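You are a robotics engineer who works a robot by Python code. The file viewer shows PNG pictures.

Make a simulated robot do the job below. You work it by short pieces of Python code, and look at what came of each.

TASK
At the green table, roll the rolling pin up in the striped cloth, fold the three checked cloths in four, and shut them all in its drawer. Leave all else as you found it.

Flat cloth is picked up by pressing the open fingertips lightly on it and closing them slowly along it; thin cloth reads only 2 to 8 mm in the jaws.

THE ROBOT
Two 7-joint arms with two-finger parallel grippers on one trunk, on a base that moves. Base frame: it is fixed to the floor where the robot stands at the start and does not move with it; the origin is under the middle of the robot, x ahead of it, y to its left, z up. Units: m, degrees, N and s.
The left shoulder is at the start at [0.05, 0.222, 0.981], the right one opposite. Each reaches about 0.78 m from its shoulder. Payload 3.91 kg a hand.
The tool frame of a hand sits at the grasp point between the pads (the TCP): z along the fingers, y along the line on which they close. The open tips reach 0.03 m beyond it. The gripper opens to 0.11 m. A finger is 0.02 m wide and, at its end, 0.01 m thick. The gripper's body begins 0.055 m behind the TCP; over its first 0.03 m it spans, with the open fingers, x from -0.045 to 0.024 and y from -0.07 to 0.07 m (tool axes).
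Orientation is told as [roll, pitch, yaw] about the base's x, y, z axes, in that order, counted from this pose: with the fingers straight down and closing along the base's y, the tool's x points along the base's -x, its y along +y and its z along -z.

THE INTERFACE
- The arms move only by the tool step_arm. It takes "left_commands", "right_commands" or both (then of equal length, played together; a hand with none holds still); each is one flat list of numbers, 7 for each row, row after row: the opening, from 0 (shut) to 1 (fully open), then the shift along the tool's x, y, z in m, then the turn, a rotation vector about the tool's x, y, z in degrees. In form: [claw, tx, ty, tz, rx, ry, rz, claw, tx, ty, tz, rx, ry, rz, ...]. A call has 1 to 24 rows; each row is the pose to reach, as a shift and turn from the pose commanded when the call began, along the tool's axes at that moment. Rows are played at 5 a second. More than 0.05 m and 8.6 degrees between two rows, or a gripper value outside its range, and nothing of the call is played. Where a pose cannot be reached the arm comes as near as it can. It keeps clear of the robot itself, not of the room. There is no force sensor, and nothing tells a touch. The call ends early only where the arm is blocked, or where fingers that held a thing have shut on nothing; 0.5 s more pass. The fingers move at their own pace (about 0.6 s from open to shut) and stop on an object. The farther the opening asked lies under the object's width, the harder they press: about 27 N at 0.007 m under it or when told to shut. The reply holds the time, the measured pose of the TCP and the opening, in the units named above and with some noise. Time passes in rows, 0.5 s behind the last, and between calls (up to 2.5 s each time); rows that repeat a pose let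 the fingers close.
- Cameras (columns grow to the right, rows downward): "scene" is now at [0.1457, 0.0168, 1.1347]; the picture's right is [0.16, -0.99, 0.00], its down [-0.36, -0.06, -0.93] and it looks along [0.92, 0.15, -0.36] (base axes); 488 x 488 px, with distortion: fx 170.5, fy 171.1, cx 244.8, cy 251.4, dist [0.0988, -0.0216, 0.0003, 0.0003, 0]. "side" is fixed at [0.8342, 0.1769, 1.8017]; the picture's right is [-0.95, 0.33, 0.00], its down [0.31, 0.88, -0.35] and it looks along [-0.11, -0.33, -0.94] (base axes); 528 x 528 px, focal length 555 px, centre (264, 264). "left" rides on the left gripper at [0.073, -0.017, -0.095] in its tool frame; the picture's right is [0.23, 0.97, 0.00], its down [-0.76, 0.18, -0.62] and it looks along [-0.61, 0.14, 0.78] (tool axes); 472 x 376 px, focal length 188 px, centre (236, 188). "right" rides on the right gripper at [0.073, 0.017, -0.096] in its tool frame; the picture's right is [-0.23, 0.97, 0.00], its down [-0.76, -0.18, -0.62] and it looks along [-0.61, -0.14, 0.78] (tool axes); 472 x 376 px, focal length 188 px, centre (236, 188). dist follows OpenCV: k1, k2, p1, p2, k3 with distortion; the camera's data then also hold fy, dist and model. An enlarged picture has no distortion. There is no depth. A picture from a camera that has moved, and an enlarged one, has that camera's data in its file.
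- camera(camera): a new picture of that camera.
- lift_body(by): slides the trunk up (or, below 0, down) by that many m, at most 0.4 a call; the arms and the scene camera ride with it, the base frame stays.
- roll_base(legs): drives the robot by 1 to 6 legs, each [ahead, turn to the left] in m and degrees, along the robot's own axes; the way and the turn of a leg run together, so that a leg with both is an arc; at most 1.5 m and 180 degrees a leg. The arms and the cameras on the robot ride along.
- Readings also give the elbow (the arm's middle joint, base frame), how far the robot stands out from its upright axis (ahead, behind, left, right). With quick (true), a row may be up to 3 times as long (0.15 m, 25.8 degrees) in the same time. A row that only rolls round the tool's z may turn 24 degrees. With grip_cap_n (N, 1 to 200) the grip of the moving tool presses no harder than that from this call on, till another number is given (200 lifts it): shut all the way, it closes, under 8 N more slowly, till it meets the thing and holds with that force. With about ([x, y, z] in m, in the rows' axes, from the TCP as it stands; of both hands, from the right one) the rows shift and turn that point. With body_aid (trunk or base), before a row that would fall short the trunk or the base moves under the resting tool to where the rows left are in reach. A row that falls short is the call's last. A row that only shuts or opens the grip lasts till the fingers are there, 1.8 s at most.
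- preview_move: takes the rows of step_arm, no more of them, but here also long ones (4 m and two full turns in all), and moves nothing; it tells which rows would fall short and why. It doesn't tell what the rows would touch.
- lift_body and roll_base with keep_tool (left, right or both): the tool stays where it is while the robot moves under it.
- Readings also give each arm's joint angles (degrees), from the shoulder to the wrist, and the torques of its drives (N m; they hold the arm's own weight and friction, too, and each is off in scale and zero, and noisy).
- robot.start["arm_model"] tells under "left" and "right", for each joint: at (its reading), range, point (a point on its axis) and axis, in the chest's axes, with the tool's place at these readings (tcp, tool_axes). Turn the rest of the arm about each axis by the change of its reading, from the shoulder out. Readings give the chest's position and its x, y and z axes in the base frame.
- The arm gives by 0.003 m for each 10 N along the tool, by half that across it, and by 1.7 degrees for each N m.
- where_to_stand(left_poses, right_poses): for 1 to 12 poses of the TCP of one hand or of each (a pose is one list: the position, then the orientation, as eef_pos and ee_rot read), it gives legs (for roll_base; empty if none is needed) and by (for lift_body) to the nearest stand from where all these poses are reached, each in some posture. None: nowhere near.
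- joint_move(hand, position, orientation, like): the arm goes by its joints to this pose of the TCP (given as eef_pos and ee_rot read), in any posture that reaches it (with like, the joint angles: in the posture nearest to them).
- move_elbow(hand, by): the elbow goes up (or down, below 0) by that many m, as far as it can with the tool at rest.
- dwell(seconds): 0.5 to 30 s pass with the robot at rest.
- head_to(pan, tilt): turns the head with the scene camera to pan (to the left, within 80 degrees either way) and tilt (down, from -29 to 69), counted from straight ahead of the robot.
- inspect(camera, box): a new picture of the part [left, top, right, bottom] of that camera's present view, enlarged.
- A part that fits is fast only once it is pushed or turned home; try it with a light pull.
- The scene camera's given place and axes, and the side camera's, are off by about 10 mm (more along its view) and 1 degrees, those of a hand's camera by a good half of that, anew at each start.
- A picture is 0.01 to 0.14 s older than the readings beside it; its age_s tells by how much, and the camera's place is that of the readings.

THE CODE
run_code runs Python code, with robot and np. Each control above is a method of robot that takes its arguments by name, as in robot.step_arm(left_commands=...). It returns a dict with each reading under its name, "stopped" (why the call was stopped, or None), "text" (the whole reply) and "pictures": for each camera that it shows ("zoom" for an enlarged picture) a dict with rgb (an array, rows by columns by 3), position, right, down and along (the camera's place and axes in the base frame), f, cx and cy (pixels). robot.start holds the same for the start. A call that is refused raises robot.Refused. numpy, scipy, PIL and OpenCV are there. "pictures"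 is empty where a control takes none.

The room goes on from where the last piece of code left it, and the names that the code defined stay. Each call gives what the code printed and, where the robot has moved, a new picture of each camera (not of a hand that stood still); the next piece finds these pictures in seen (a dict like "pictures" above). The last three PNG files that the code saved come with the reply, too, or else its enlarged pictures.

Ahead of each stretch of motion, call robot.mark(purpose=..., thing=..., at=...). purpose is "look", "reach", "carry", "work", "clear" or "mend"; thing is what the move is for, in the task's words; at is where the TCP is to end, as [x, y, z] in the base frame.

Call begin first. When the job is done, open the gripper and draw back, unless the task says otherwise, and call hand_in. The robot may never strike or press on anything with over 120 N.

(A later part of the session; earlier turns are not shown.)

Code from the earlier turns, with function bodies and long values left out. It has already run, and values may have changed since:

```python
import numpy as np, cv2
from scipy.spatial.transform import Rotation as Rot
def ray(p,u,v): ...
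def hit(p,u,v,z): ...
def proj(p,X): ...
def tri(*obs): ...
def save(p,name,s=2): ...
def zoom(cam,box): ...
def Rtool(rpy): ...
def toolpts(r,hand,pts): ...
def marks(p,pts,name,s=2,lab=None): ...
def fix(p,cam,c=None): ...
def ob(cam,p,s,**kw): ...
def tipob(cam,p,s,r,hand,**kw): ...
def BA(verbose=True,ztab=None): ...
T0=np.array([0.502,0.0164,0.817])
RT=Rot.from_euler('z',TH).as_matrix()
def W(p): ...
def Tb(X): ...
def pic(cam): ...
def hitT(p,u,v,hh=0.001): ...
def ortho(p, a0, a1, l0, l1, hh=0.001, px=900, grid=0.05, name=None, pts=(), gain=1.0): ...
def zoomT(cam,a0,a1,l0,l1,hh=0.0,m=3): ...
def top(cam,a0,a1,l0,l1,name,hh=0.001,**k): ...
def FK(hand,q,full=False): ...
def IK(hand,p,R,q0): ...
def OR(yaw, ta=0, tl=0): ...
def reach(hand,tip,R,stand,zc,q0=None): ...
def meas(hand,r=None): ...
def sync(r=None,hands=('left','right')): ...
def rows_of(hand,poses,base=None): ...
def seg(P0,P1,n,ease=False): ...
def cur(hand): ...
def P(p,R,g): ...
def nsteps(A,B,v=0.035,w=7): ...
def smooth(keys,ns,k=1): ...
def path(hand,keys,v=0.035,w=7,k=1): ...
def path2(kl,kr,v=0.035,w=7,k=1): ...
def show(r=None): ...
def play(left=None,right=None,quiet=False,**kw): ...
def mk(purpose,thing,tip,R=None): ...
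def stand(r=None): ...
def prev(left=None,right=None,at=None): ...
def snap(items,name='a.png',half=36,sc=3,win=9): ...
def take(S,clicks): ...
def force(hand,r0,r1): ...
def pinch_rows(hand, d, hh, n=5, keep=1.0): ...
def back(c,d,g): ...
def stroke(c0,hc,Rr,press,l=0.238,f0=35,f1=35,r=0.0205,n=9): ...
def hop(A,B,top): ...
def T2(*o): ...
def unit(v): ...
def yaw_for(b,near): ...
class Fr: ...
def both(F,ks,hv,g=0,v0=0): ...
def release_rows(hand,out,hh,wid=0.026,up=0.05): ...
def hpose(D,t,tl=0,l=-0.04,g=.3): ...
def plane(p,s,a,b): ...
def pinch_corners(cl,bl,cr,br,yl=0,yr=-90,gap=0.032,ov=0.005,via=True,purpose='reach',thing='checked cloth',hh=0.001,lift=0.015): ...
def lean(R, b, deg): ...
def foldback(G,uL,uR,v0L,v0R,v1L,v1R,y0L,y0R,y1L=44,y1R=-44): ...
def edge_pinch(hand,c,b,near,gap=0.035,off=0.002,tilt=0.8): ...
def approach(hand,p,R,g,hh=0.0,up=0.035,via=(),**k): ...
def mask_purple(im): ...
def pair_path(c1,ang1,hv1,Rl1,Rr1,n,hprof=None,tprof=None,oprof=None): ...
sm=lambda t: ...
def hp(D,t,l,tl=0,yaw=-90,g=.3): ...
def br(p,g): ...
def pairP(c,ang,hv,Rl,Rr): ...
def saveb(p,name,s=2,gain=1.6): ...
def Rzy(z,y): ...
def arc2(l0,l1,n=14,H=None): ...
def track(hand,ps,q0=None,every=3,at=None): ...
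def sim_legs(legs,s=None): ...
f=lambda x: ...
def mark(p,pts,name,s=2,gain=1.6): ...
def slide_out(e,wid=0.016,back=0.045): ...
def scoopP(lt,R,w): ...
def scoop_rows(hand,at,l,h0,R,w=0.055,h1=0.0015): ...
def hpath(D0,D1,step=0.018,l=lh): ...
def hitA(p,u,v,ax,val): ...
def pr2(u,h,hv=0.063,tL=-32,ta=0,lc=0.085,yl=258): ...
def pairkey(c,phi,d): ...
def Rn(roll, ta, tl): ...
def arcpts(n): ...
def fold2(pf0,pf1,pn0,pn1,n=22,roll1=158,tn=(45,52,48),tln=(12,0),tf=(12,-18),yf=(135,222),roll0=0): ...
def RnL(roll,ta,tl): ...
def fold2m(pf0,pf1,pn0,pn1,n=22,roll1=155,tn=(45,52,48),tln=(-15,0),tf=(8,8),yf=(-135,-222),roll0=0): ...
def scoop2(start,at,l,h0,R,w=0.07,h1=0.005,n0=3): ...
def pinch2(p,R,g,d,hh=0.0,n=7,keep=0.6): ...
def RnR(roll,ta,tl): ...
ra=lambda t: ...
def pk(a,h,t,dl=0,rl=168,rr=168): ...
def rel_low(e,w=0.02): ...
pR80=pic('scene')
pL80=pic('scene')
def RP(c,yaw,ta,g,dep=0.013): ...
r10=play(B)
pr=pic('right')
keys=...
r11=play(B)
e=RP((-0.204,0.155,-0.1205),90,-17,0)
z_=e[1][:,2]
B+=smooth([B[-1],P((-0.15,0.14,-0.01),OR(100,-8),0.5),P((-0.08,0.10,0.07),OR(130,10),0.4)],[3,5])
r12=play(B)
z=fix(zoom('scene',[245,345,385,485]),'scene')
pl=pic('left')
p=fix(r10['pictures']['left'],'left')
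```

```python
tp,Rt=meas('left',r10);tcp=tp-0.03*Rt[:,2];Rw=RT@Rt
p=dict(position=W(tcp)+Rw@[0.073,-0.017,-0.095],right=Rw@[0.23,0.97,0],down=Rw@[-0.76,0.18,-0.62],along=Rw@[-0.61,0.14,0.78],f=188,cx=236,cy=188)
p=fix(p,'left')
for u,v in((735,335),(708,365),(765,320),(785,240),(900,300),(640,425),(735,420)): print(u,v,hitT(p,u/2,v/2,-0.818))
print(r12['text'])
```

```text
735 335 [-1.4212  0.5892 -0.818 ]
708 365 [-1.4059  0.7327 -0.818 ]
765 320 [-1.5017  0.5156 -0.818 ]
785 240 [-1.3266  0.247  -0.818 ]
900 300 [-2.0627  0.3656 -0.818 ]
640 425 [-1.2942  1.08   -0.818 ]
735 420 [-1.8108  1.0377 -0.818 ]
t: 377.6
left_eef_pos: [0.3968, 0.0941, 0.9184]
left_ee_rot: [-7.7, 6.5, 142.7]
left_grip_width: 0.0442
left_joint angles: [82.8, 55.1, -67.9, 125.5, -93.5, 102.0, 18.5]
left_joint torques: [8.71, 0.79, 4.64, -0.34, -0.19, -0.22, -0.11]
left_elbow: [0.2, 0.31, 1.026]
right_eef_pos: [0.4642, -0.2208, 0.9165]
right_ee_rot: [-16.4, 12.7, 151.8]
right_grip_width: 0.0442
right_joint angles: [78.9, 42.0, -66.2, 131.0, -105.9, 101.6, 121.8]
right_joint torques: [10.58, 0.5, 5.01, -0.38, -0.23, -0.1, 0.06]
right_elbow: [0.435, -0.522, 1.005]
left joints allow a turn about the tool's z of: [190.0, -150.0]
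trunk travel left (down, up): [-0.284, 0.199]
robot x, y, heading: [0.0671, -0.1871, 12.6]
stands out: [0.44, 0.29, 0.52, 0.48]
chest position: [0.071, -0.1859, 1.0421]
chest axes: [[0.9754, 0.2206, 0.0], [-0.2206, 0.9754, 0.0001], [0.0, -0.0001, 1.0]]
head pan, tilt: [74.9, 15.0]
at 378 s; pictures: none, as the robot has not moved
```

```python
legs=[[-0.3,25],[0,72]];print(sim_legs(legs))
robot.mark(purpose='reach',thing='pink checked cloth',at=[float(x) for x in W((-1.45,1.9,0.05))])
r=robot.lift_body(by=0.15);print(r['stopped'])
r=robot.roll_base(legs=legs);print(r['stopped']);sync(r);print(stand())
pB=pic('scene');saveb(pB,'s.png',2,1.4)
```

```text
(np.float64(-0.7564602452863466), np.float64(-0.16261950057548447), np.float64(96.69382589444015))
the arm was blocked; the commanded pose is now the measured one
None
(np.float64(-0.7504952695937765), np.float64(-0.15904480600561824), np.float64(97.15533575067843), 1.1404)
at 386 s; pictures: scene, right, left, side, s.png
```

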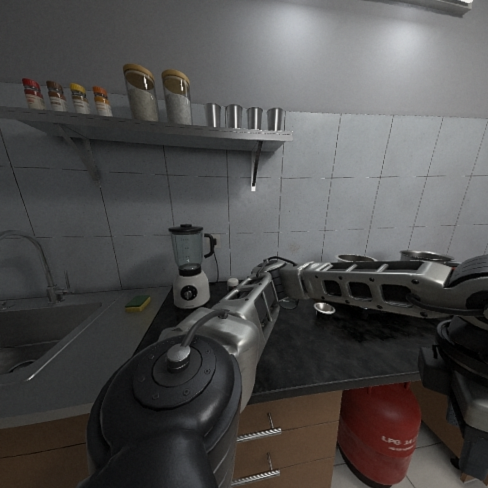

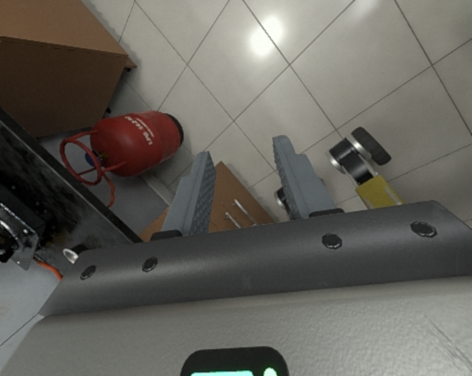

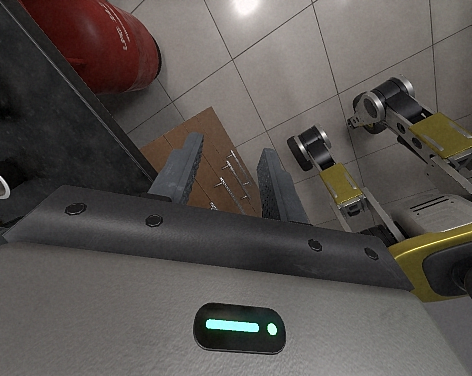

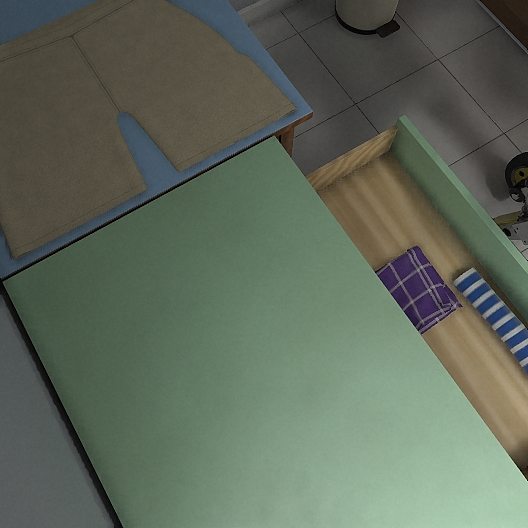

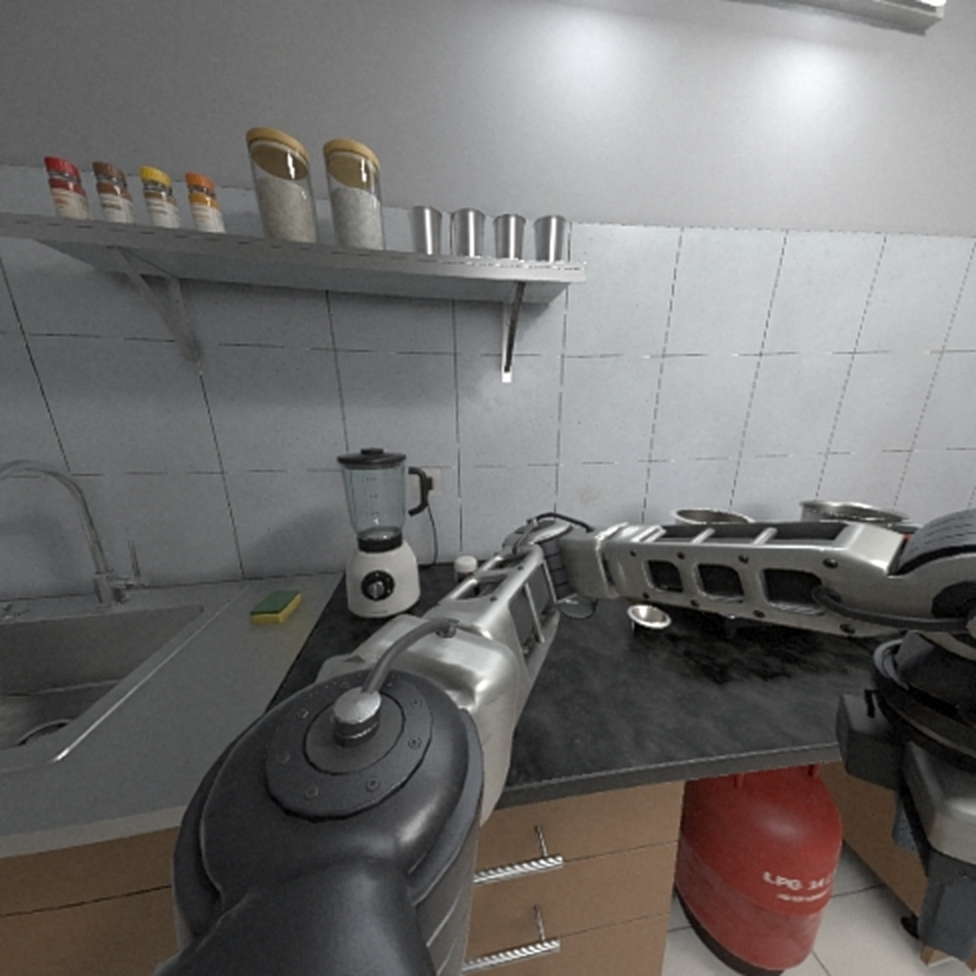

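```python
print(hitT(pB,2,370,0.0),hitT(pB,2,300,0.0),hitT(pB,300,390,0.0),hitT(pB,400,378,0.0),hitT(pB,430,256,0.2))
legs=[[0.25,-9],[0.95,0],[0.25,38]];print(sim_legs(legs[:1]),sim_legs(legs[:2]),sim_legs(legs))
r=robot.head_to(pan=15,tilt=30)
r=robot.roll_base(legs=legs);print(r['stopped']);sync(r);print(stand())
pC=pic('scene');saveb(pC,'s.png',2,1.3)
```

```text
[-1.4329 -0.7473  0.    ] [-1.9276 -1.2072 -0.    ] [-1.2183  0.1     0.    ] [-1.2177  0.3931  0.    ] [-1.6605  1.0235  0.2   ]
(np.float64(-0.7620653117309715), np.float64(0.0904302039626108), np.float64(88.15533575067809)) (np.float64(-0.7314849038724944), np.float64(1.0399378862144222), np.float64(88.15533575067809)) (np.float64(-0.8038821592185108), np.float64(1.2744626656850646), np.float64(126.15533575067835))
None
(np.float64(-0.8012833186227072), np.float64(1.2834786960822455), np.float64(124.96960128190082), 1.1404)
at 396 s; pictures: scene, right, left, side, s.png
```

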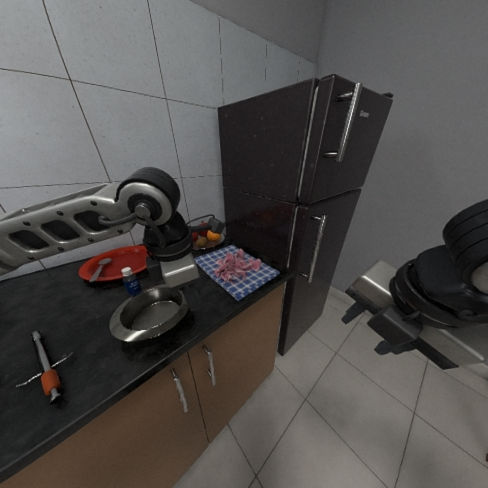

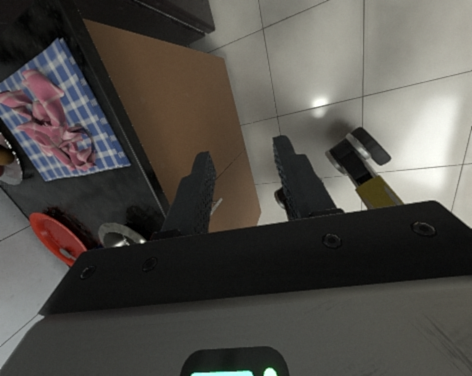

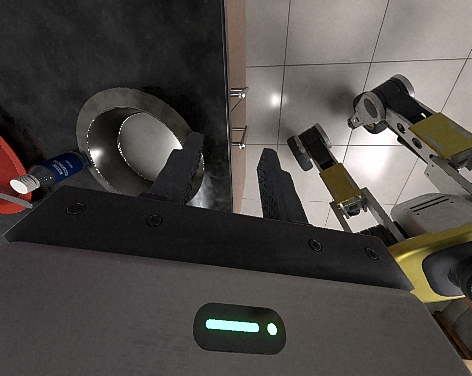

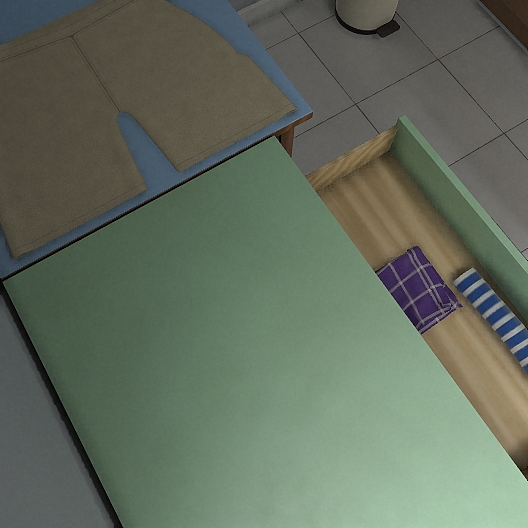

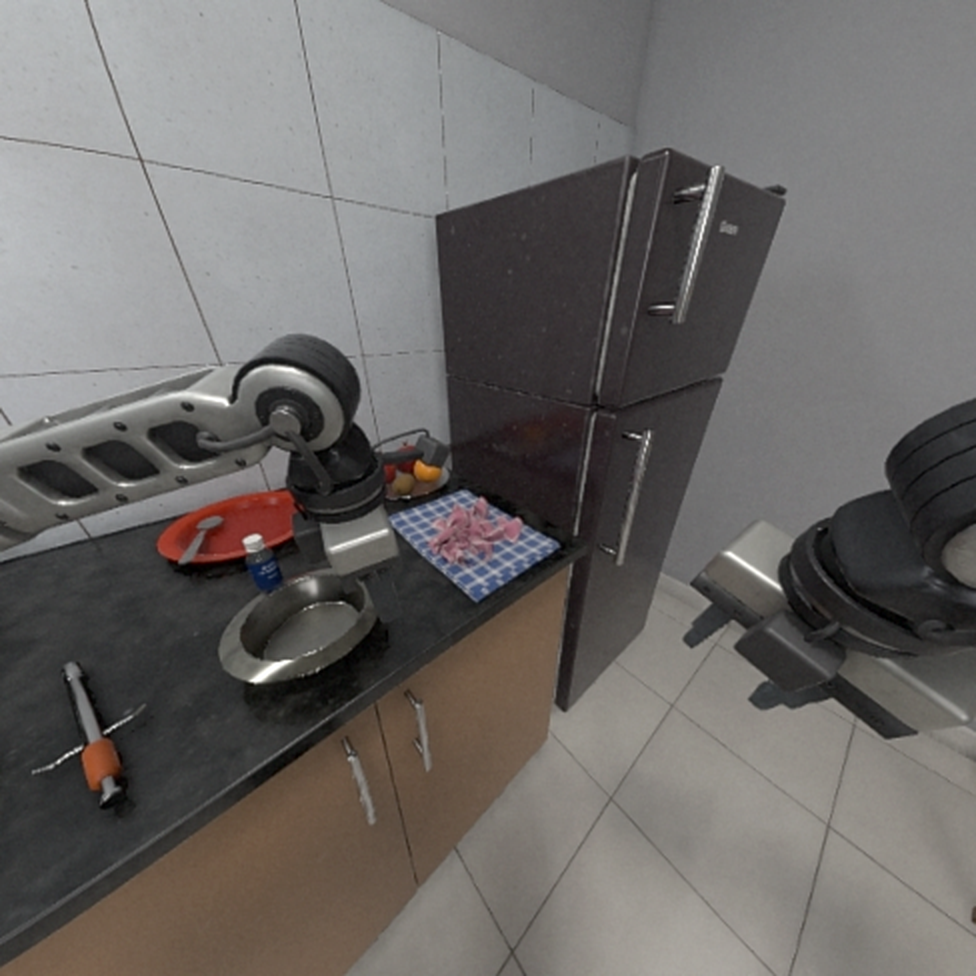

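```python
show()
zs=fix(zoom('scene',[195,225,285,315]),'scene');saveb(zs,'zs.png',2,1.3)
zr=fix(zoom('right',[0,30,160,190]),'right');saveb(zr,'zr.png',2,1.3)
pr=pic('right')
print('mat corners',T2((pC,2,477,600),(pr,1,130,165)),T2((pC,2,559,545),(pr,1,63,39)),T2((pC,2,390,518),(pr,1,46,181)))
```

```text
left tip [-1.1873  1.4831  0.1784] err mm [0. 0. 0.] deg 0.0 w 0.0442 q [ 84  55 -67 125 -92 103  18] tq [8.93, 1.21, 4.62, -0.31, -0.17, -0.19, -0.08]
right tip [-0.9258  1.6679  0.1773] err mm [0. 0. 0.] deg 0.0 w 0.0442 q [  80   42  -66  130 -104  102  122] tq [11.62, -0.37, 5.06, -0.71, -0.17, 0.01, 0.11]
t 396.0 stopped None chest [-0.5684, 1.0858, 1.1404]
mat corners (array([-1.2337,  1.646 ,  0.027 ]), [0.0003, 0.0003]) (array([-1.244 ,  1.871 ,  0.0228]), [0.0007, 0.0007]) (array([-1.5449,  1.6485,  0.0398]), [0.0011, 0.0011])
at 396 s; pictures: zs.png, zr.png
```

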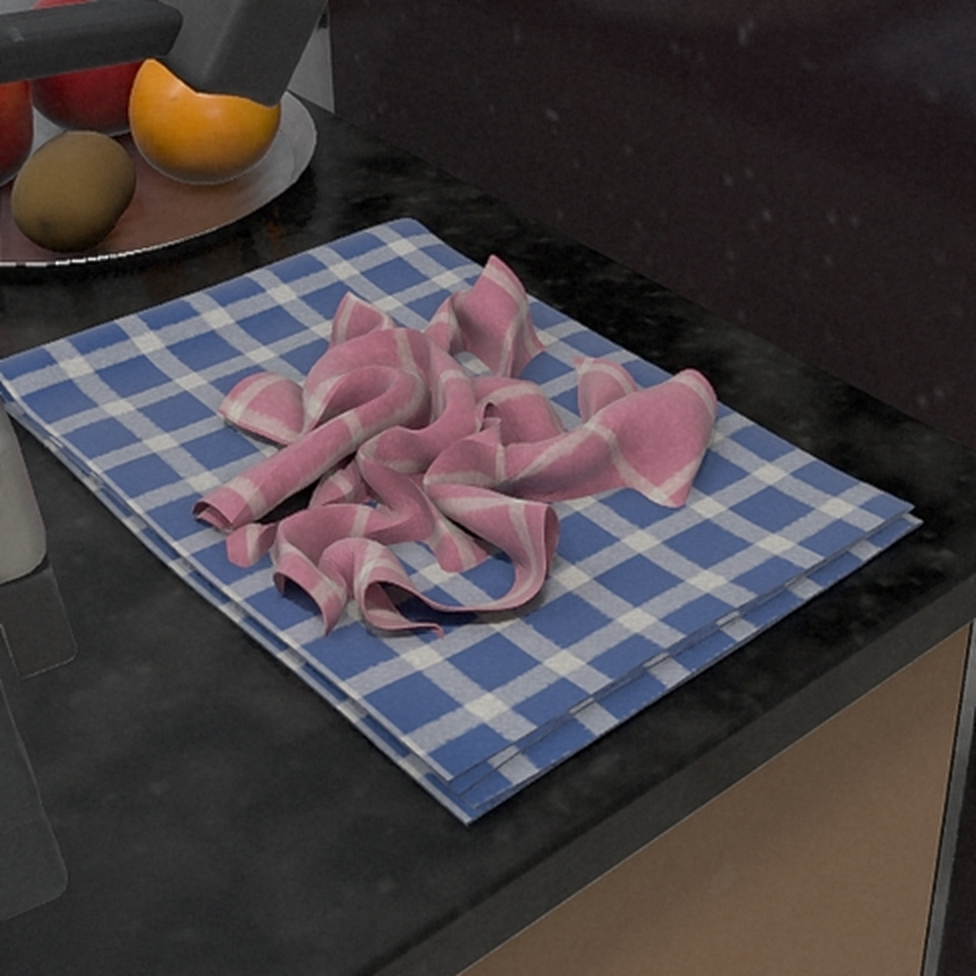

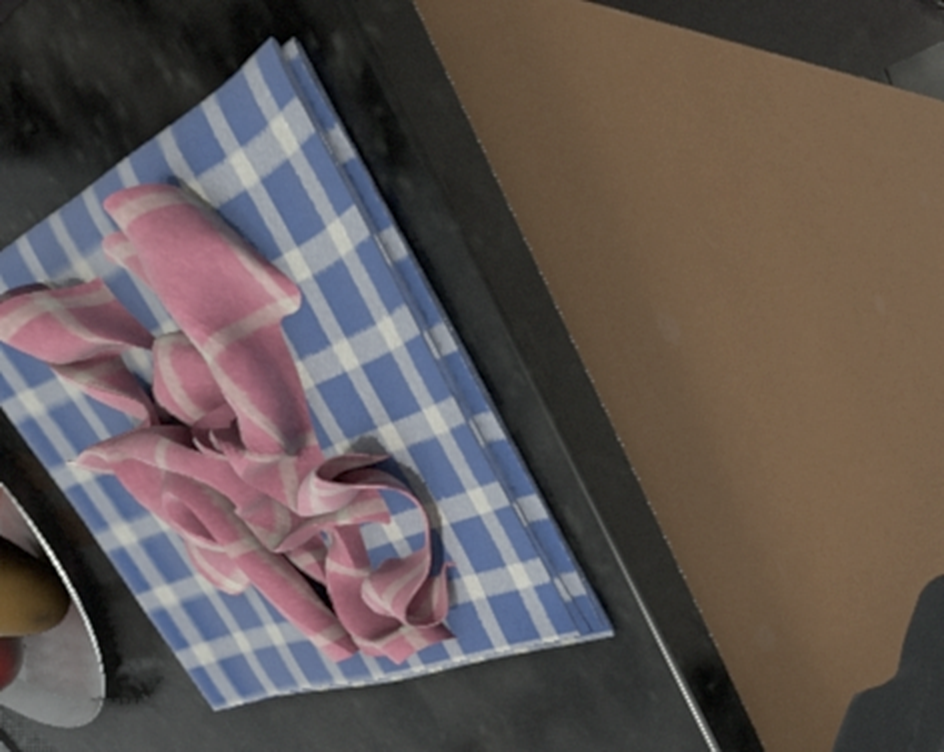

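```python
pl=pic('left')
print('wheel',hitT(pl,290,145,-0.76),hitT(pl,305,170,-0.76),'cab',hitT(pl,247,100,-0.818),hitT(pl,246,190,-0.818),'edge',hitT(pl,228,50,0.02),hitT(pl,233,190,0.02))
print('cab',hitT(pC,550/2,737/2,-0.818),hitT(pC,416/2,886/2,-0.818),'fridge',hitT(pC,565/2,712/2,-0.818))
for n,a,b in [('tip1',(441,630),(452,566)),('tip2',(330,632),(455,636)),('peak',(493,256),(0,305)),('peak2',(348,294),(72,462)),('r',(690,372),(135,187)),('r2',(682,505),(299,303)),('hem',(553,508),(388,457)),('tube',(197,512),(345,657))]:
    print(n,T2((zs,2,*a),(zr,2,*b)))
print('pan',hitT(pC,300/2,625/2,0.05),'bottle',hitT(pC,268/2,588/2,0.02),'fruit',hitT(pC,425/2,495/2,0.03),'fridge side',hitT(pC,480/2,492/2,0.02),hitT(pC,575/2,538/2,0.02))
```

```text
wheel [-0.9914  1.1902 -0.76  ] [-0.8849  1.0364 -0.76  ] cab [-1.2415  1.4219 -0.818 ] [-1.2467  0.8437 -0.818 ] edge [-1.2107  1.5624  0.02  ] [-1.2116  1.352   0.02  ]
cab [-1.2653  1.9642 -0.818 ] [-1.2735  1.4648 -0.818 ] fridge [-1.2818  2.0659 -0.818 ]
tip1 (array([-1.3049,  1.6907,  0.0297]), [0.0002, 0.0002])
tip2 (array([-1.3272,  1.6602,  0.0315]), [0.0002, 0.0002])
peak (array([-1.4624,  1.8441,  0.0524]), [0.0034, 0.0034])
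peak2 (array([-1.4796,  1.779 ,  0.0543]), [0.0001, 0.0001])
r (array([-1.3534,  1.8584,  0.0379]), [0.0035, 0.0035])
r2 (array([-1.2986,  1.8002,  0.0338]), [0.0003, 0.0003])
hem (array([-1.3058,  1.7434,  0.0418]), [0.0111, 0.0111])
tube (array([-1.4141,  1.6615,  0.0335]), [0.0002, 0.0002])
pan [-1.3476  1.4163  0.05  ] bottle [-1.5024  1.4016  0.02  ] fruit [-1.6018  1.772   0.03  ] fridge side [-1.5363  1.9011  0.02  ] [-1.2408  1.9203  0.02  ]
at 396 s; pictures: none, as the robot has not moved
```

```python
L=path('left',[P((-1.27,1.62,0.16),OR(215,-8,12),0.42),P((-1.33,1.70,0.115),OR(182,-9,13),0.42)])
print(len(L));track('left',L+[P((-1.33,1.69,0.024),OR(182,-9,13),0.42)],every=4);t=prev(L)
if 'every row' in t:
    mk('reach','pink checked cloth',(-1.33,1.69,0.025),L[-1][1])
    r13=play(L)
    pl=pic('left');zl=fix(zoom('left',[100,20,380,244]),'left');saveb(zl,'zl.png',2,1.3)
```

```text
11
0 [ 84.  52. -69. 120. -95. 102.   8.] 0.0 elbow [-1.308  1.229  0.31 ] wrist [-1.177  1.473  0.392]
4 [  85.   42.  -73.   96. -103.   95.  -31.] 0.0 elbow [-1.297  1.283  0.309] wrist [-1.227  1.554  0.377]
8 [  86.   31.  -78.   72. -106.   86.  -71.] 0.0 elbow [-1.276  1.334  0.306] wrist [-1.273  1.62   0.345]
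11 [  77.   25.  -82.   57. -110.   72.  -90.] 0.0 elbow [-1.257  1.356  0.261] wrist [-1.296  1.641  0.236]
every row is in reach
left tip [-1.3301  1.6999  0.1149] err mm [-0.1 -0.1 -0.1] deg 0.4 w 0.0473 q [  85   24  -78   56 -107   82  -92] tq [14.78, 0.42, 4.6, 0.89, -0.2, -0.49, -0.04]
right tip [-0.9263  1.6679  0.1776] err mm [-0.5  0.   0.3] deg 0.0 w 0.0442 q [  80   42  -66  130 -104  102  122] tq [10.79, 0.44, 5.0, -0.52, -0.23, -0.14, 0.01]
t 398.7 stopped None chest [-0.5686, 1.0859, 1.1404]
at 399 s; pictures: scene, left, side, zl.png
```

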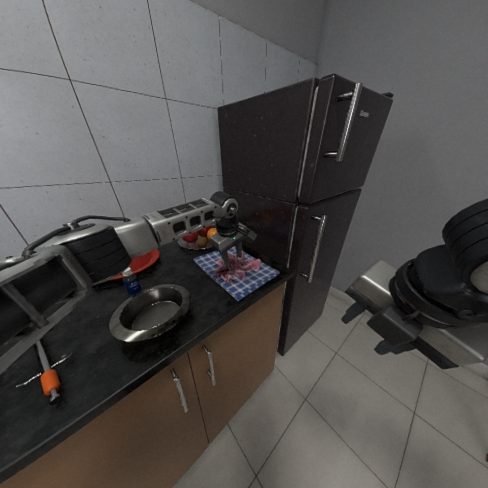

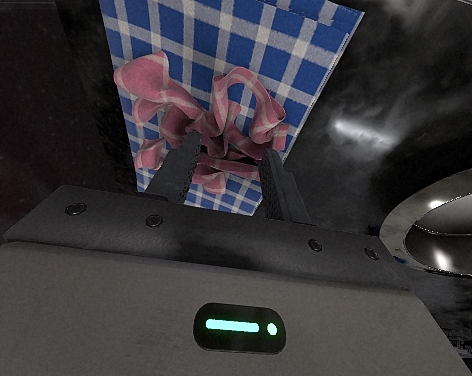

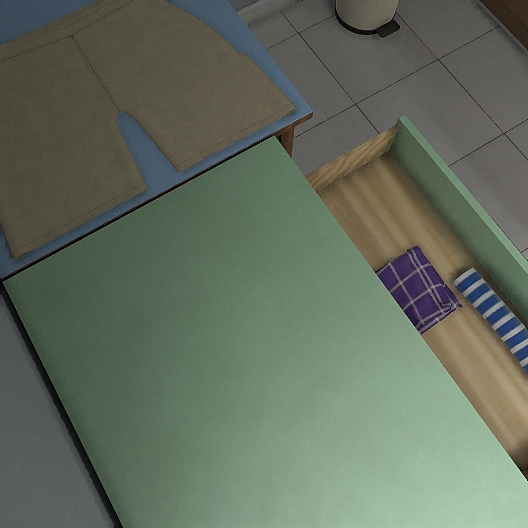

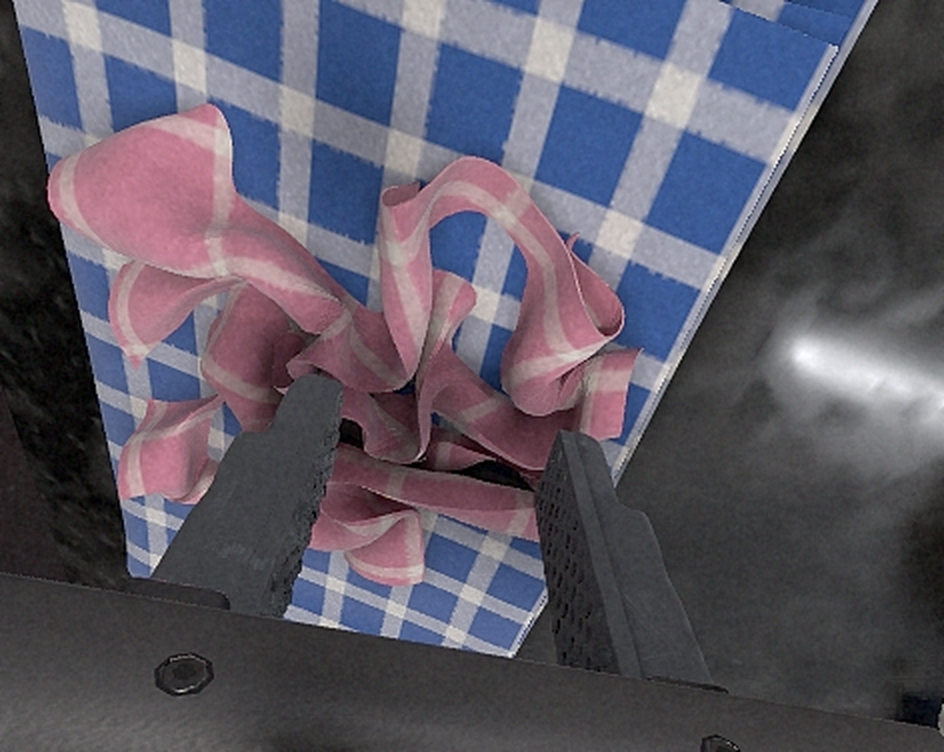

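```python
zl2=fix(zoom('left',[200,55,310,145]),'left');saveb(zl2,'zl.png',2,1.4)
zs2=fix(zoom('scene',[212,255,252,295]),'scene');saveb(zs2,'zs.png',2,1.5)
for n,a,b in [('tip1',(441,630),(578,233)),('tip2',(330,632),(642,349)),('r2',(682,505),(213,104)),('hem',(553,508),(385,190)),('loop',(372,583),(622,325))]:
    print(n,T2((zs,2,*a),(zl,2,*b)))
```

```text
tip1 (array([-1.3041,  1.6889,  0.0317]), [0.001, 0.001])
tip2 (array([-1.3275,  1.6582,  0.0338]), [0.0021, 0.0021])
r2 (array([-1.3075,  1.8078,  0.0244]), [0.0012, 0.0012])
hem (array([-1.3019,  1.7385,  0.0601]), [0.0004, 0.0004])
loop (array([-1.3141,  1.6686,  0.0568]), [0.0011, 0.0011])
at 399 s; pictures: zl.png, zs.png
```

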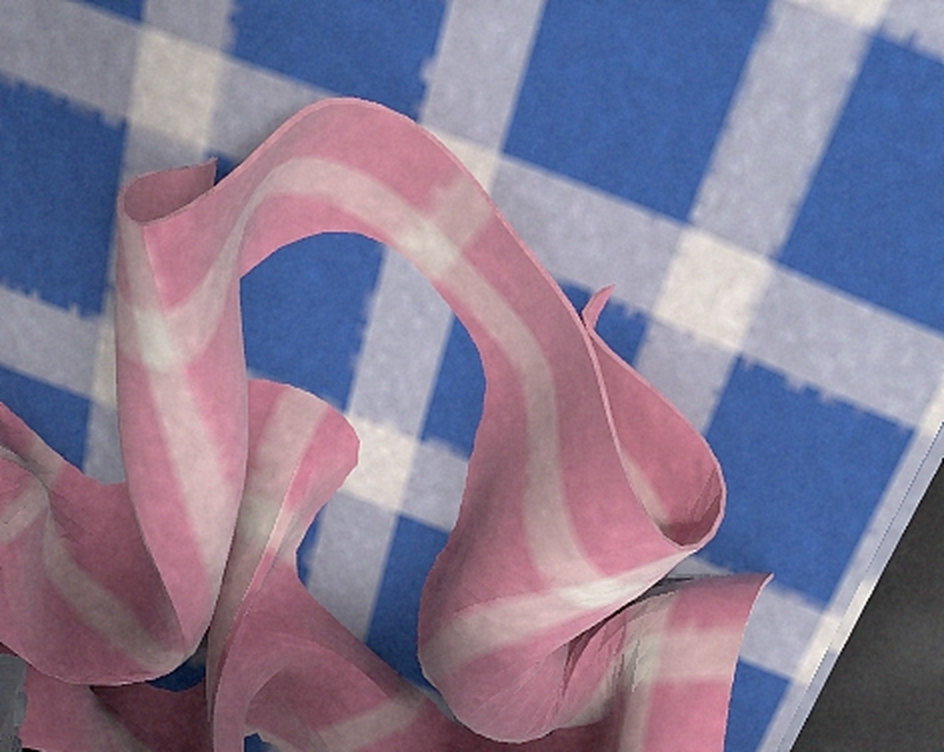

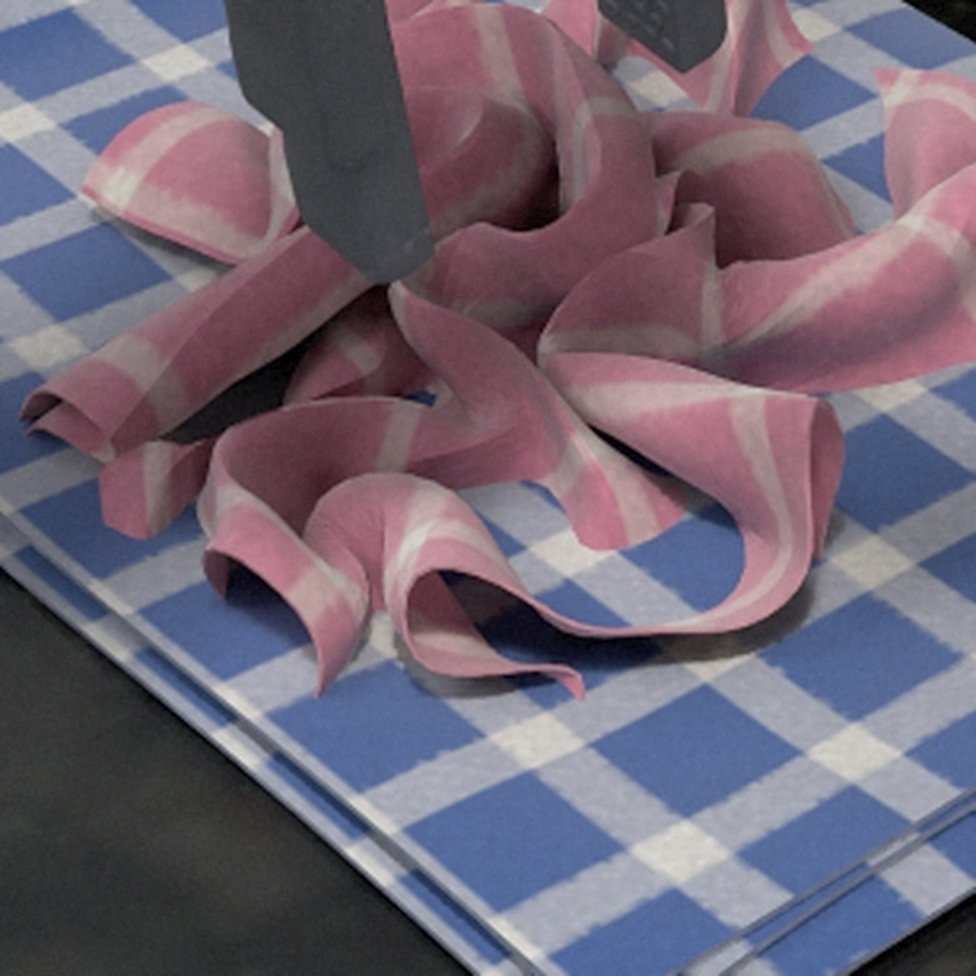

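```python
Rg=OR(182,-9,13);pg=np.array([-1.318,1.681,0.036])
L=path('left',[P(pg-Rg[:,2]*0.04,Rg,0.4),P(pg,Rg,0.4)],v=0.02)+[P(pg,Rg,0.25),P(pg,Rg,0.12),P(pg,Rg,0),P(pg,Rg,0)]
L+=seg(L[-1],P(pg+[0,0.003,0.05],Rg,0),3)
t=prev(L)
r14=play(L)
zl2=fix(zoom('left',[100,20,380,244]),'left');saveb(zl2,'zl.png',2,1.4)
zs2=fix(zoom('scene',[190,220,280,310]),'scene');saveb(zs2,'zs.png',2,1.5)
```

```text
every row is in reach
left tip [-1.3178  1.684   0.087 ] err mm [0.2 0.  1. ] deg 0.3 w 0.002 q [  82   28  -79   65 -109   80  -87] tq [14.39, -0.6, 4.79, 0.35, -0.11, -0.36, -0.13]
right tip [-0.9261  1.6679  0.1776] err mm [-0.3  0.1  0.3] deg 0.0 w 0.0442 q [  80   42  -66  130 -104  102  122] tq [10.98, 0.12, 4.88, -0.43, -0.23, -0.07, 0.06]
t 402.8 stopped None chest [-0.5685, 1.086, 1.1404]
at 403 s; pictures: scene, left, side, zl.png, zs.png
```

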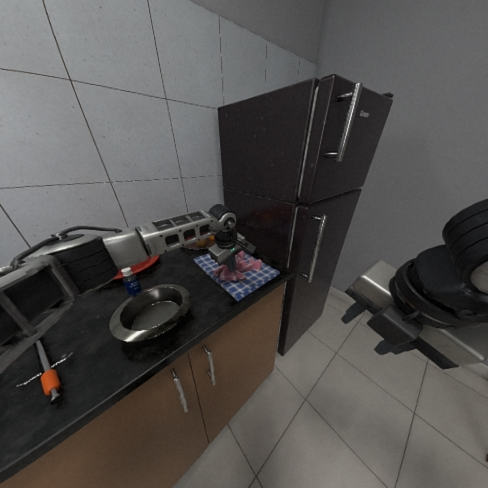

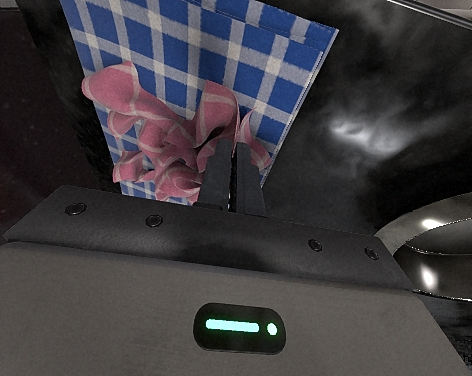

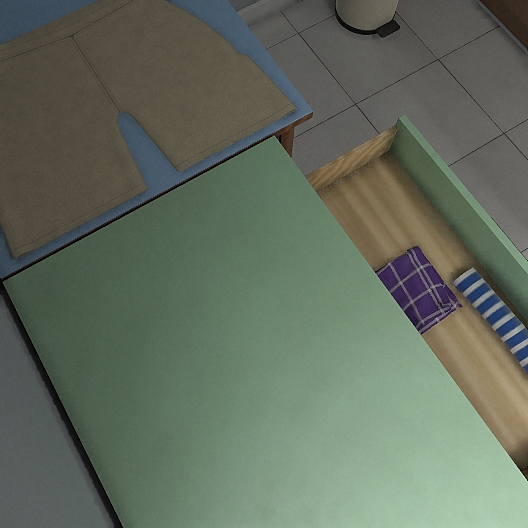

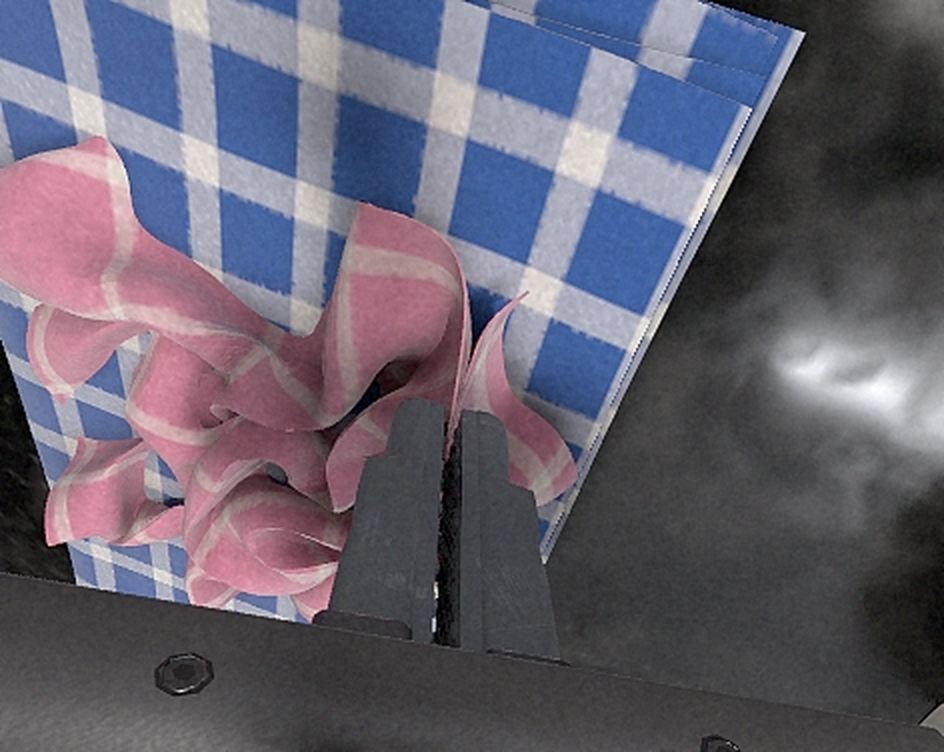

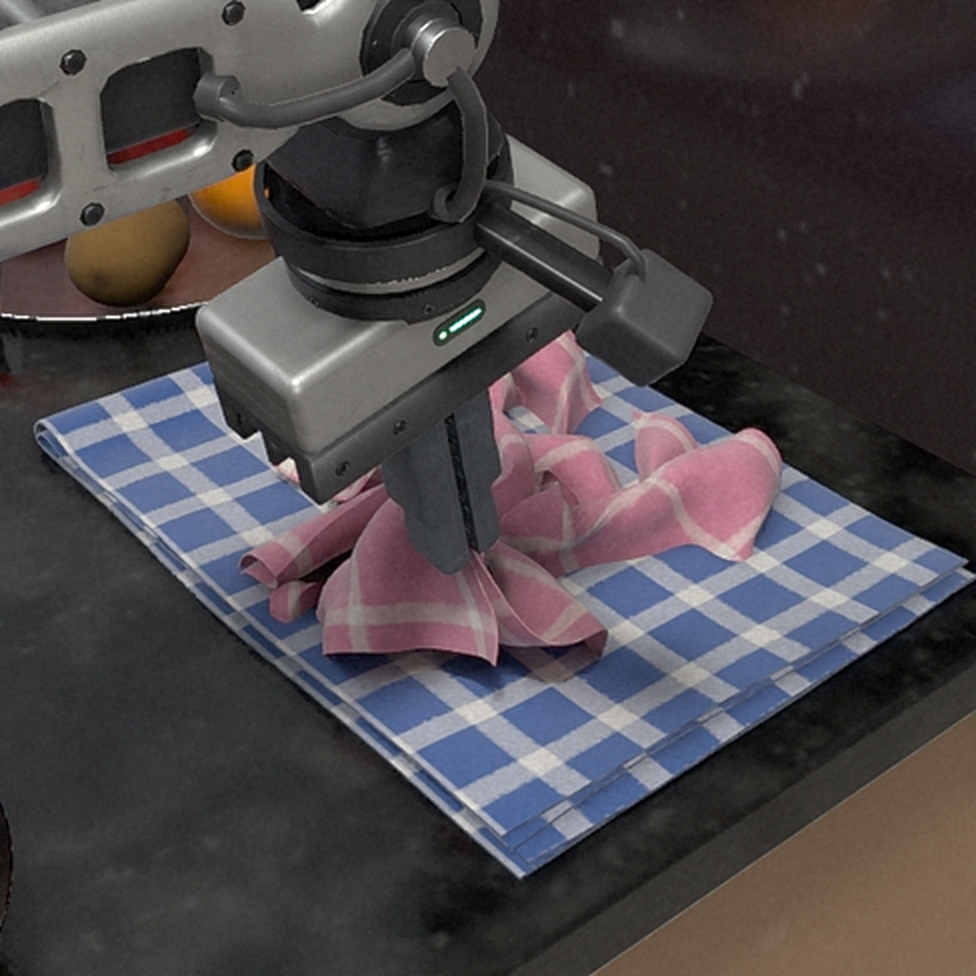

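```python
def Qb(s=None): return Rot.from_euler('z',(s or stand())[2],degrees=True).as_matrix()
def Bp(x,y,z,s=None):
    s=s or stand();return np.array([s[0],s[1],z-T0[2]])+Qb(s)@[x,y,0]
def BR(yaw,ta=0,tl=0,s=None): return Qb(s)@OR(yaw,ta,tl)
L=path('left',[P((-1.32,1.69,0.2),OR(184,-14,19),0),P((-1.28,1.67,0.34),BR(66,32,4),0),P(Bp(0.43,0.09,1.27),BR(75,42,-8),0)],v=0.035)
print(len(L));track('left',L,every=4);t=prev(L)
if 'every row' in t:
    mk('carry','pink checked cloth',L[-1][0],L[-1][1])
    r15=play(L)
    ps=pic('scene');saveb(ps,'s.png',2,1.4)
```

```text
16
0 [  84.   29.  -79.   67. -109.   82.  -85.] 0.0 elbow [-1.271  1.343  0.298] wrist [-1.28   1.631  0.324]
4 [  94.   31.  -76.   74. -109.   89.  -79.] 0.0 elbow [-1.275  1.336  0.345] wrist [-1.254  1.611  0.427]
8 [ 104.   30.  -72.   81. -109.   98.  -68.] 0.0 elbow [-1.268  1.332  0.394] wrist [-1.198  1.581  0.523]
12 [ 110.   32.  -64.   98. -102.  105.  -47.] 0.0 elbow [-1.269  1.315  0.419] wrist [-1.122  1.505  0.578]
15 [116.  30. -58. 105. -96. 109. -32.] 0.0 elbow [-1.256  1.314  0.449] wrist [-1.06   1.448  0.614]
every row is in reach
left tip [-1.1214  1.5837  0.452 ] err mm [ 0.2 -0.7  0. ] deg 0.2 w 0.002 q [125  33 -69 106 -90 101 -31] tq [8.74, -1.82, 4.29, -2.64, -0.48, -0.39, -0.09]
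right tip [-0.9263  1.6681  0.1774] err mm [-0.5  0.2  0.1] deg 0.0 w 0.0442 q [  80   42  -66  130 -104  102  122] tq [11.26, 0.06, 5.03, -0.44, -0.26, -0.08, 0.07]
t 406.5 stopped None chest [-0.5688, 1.0861, 1.1402]
at 407 s; pictures: scene, left, side, s.png
```

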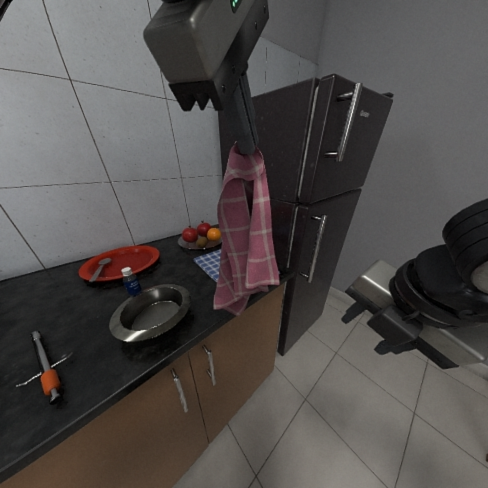

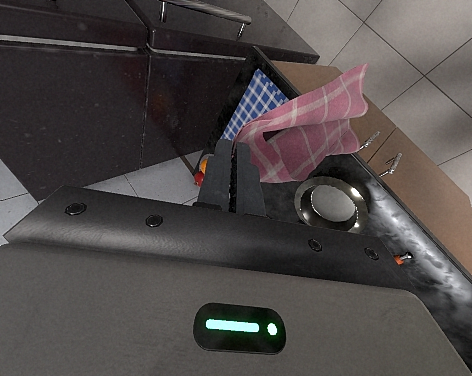

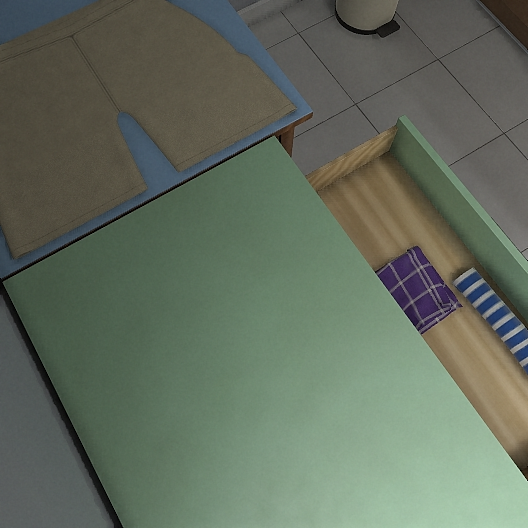

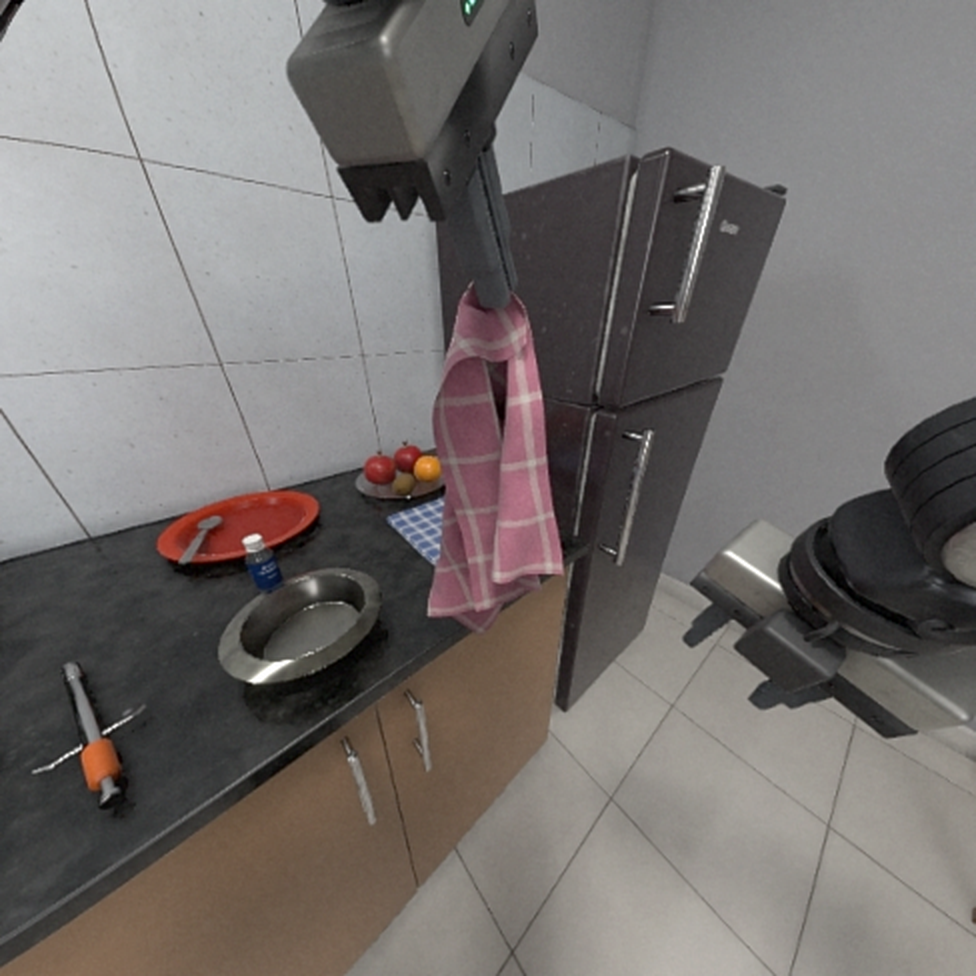

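```python
legs=[[0.15,-125],[0.1,-93],[1.15,0]];print(sim_legs(legs[:1]),sim_legs(legs[:2]),sim_legs(legs))
mk('carry','pink checked cloth',Bp(0.43,0.09,1.27,s=sim_legs(legs)+(1.14,)))
r=robot.head_to(pan=-15,tilt=25)
r=robot.roll_base(legs=legs);print(r['stopped']);sync(r);print(stand())
pD=pic('scene');saveb(pD,'s.png',2,1.5)
```

```text
(np.float64(-0.7452379115882556), np.float64(1.3920390600732886), np.float64(-0.022307468109886486)) (np.float64(-0.6837365246612558), np.float64(1.3271795655874754), np.float64(-93.02230746810987)) (np.float64(-0.7443699957373938), np.float64(0.178779120539993), np.float64(-93.02230746810987))
None
(np.float64(-0.7086672683980305), np.float64(0.1631310905415454), np.float64(-91.20294937412451), 1.1403)
at 424 s; pictures: scene, right, left, side, s.png
```

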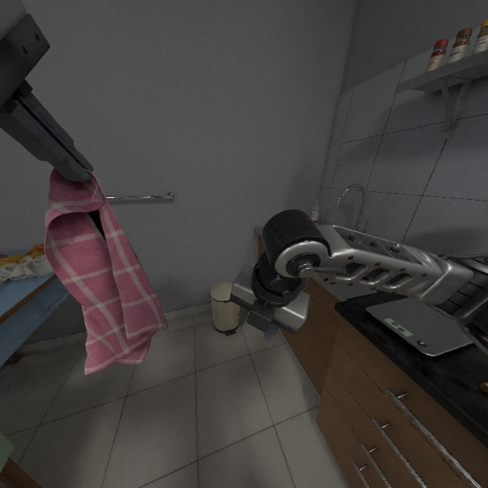

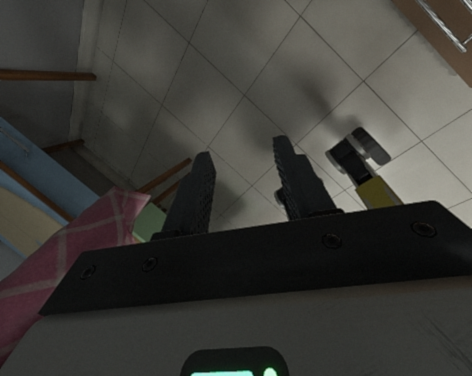

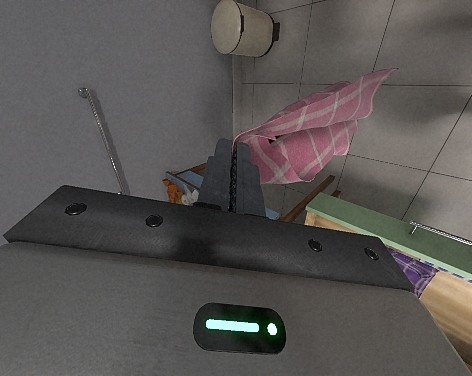

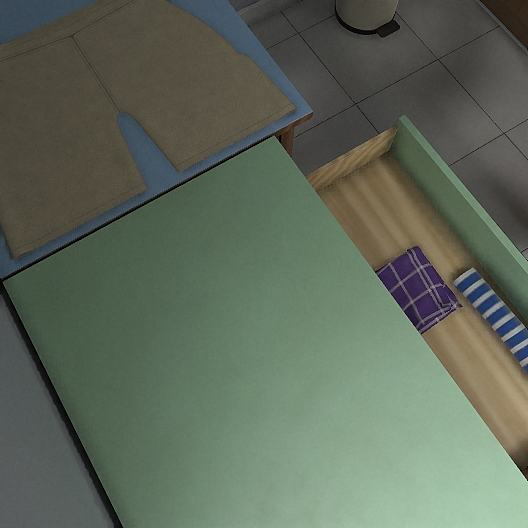

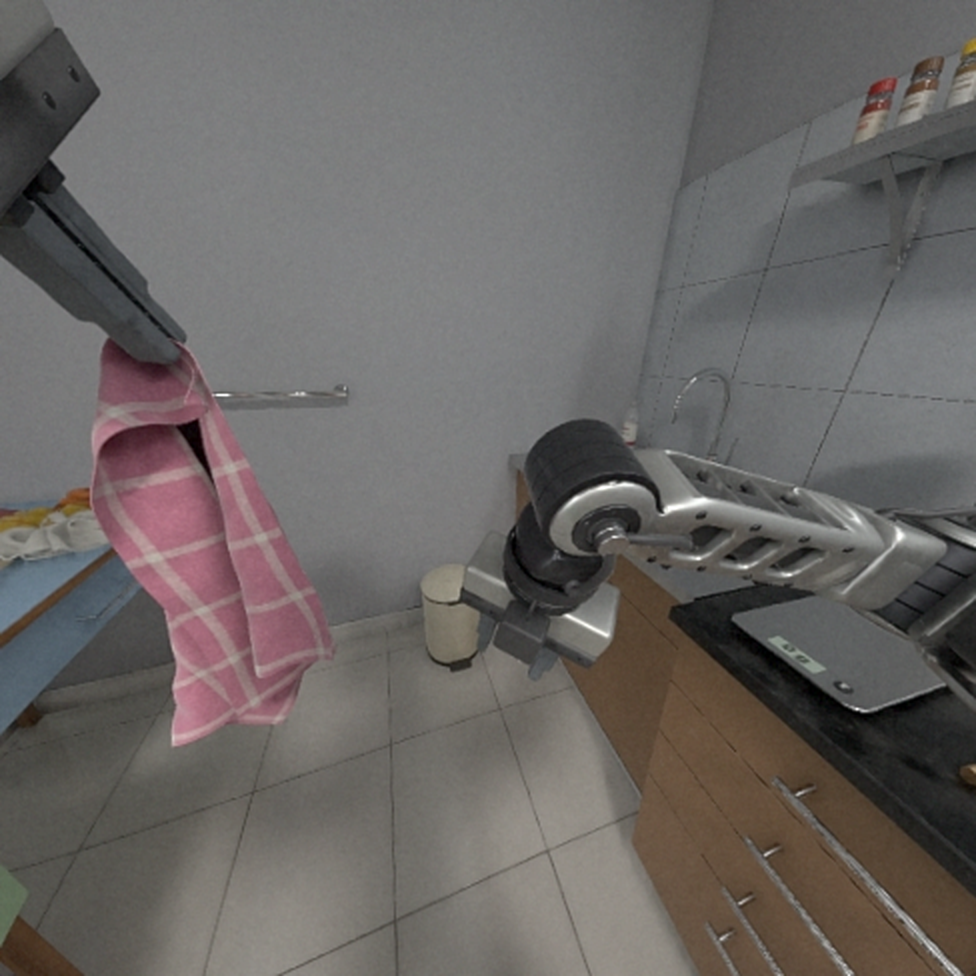

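```python
print('bin',hitT(pD,452/2,668/2,-0.818),hitT(pD,430/2,655/2,-0.818),'wall',hitT(pD,250/2,665/2,-0.818),hitT(pD,400/2,622/2,-0.818),'cab',hitT(pD,634/2,845/2,-0.818),'drawer corner',hitT(pD,27/2,895/2,-0.028))
legs=[[0.6,0],[0.42,80]];print(sim_legs(legs[:1]),sim_legs(legs))
```

```text
bin [-0.8997 -1.0678 -0.818 ] [-0.8178 -1.1643 -0.818 ] wall [-0.0781 -1.3653 -0.818 ] [-0.7002 -1.4127 -0.818 ] cab [-1.2764 -0.381  -0.818 ] drawer corner [-0.3743 -0.2804 -0.028 ]
(np.float64(-0.721263599311231), np.float64(-0.4367366719257543), np.float64(-91.20294937412451)) (np.float64(-0.4789606138075131), np.float64(-0.7381325762641897), np.float64(-11.20294937412457))
at 424 s; pictures: none, as the robot has not moved
```

```python
legs=[[0.62,0],[0.42,78]]
mk('reach','yellow checked cloth',(0.1,-1.12,0.03))
r=robot.roll_base(legs=legs);print(r['stopped']);sync(r);print(stand())
pE=pic('scene');saveb(pE,'s.png',2,1.6);show()
```

```text
None
(np.float64(-0.48284569920713866), np.float64(-0.7647230353253192), np.float64(-12.860924613948487), 1.1402)
left tip [-0.0437 -0.7732  0.4521] err mm [0. 0. 0.] deg 0.0 w 0.002 q [124  33 -69 105 -90 100 -32] tq [8.85, -1.56, 3.86, -2.58, -0.55, -0.51, -0.08]
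right tip [-0.1324 -0.9665  0.1772] err mm [0. 0. 0.] deg 0.0 w 0.0442 q [  80   42  -66  130 -104  102  122] tq [11.27, 0.59, 5.16, -0.62, -0.16, -0.13, 0.02]
t 431.1 stopped None chest [0.2043, -0.8376, 1.1402]
at 431 s; pictures: scene, right, left, side, s.png
```

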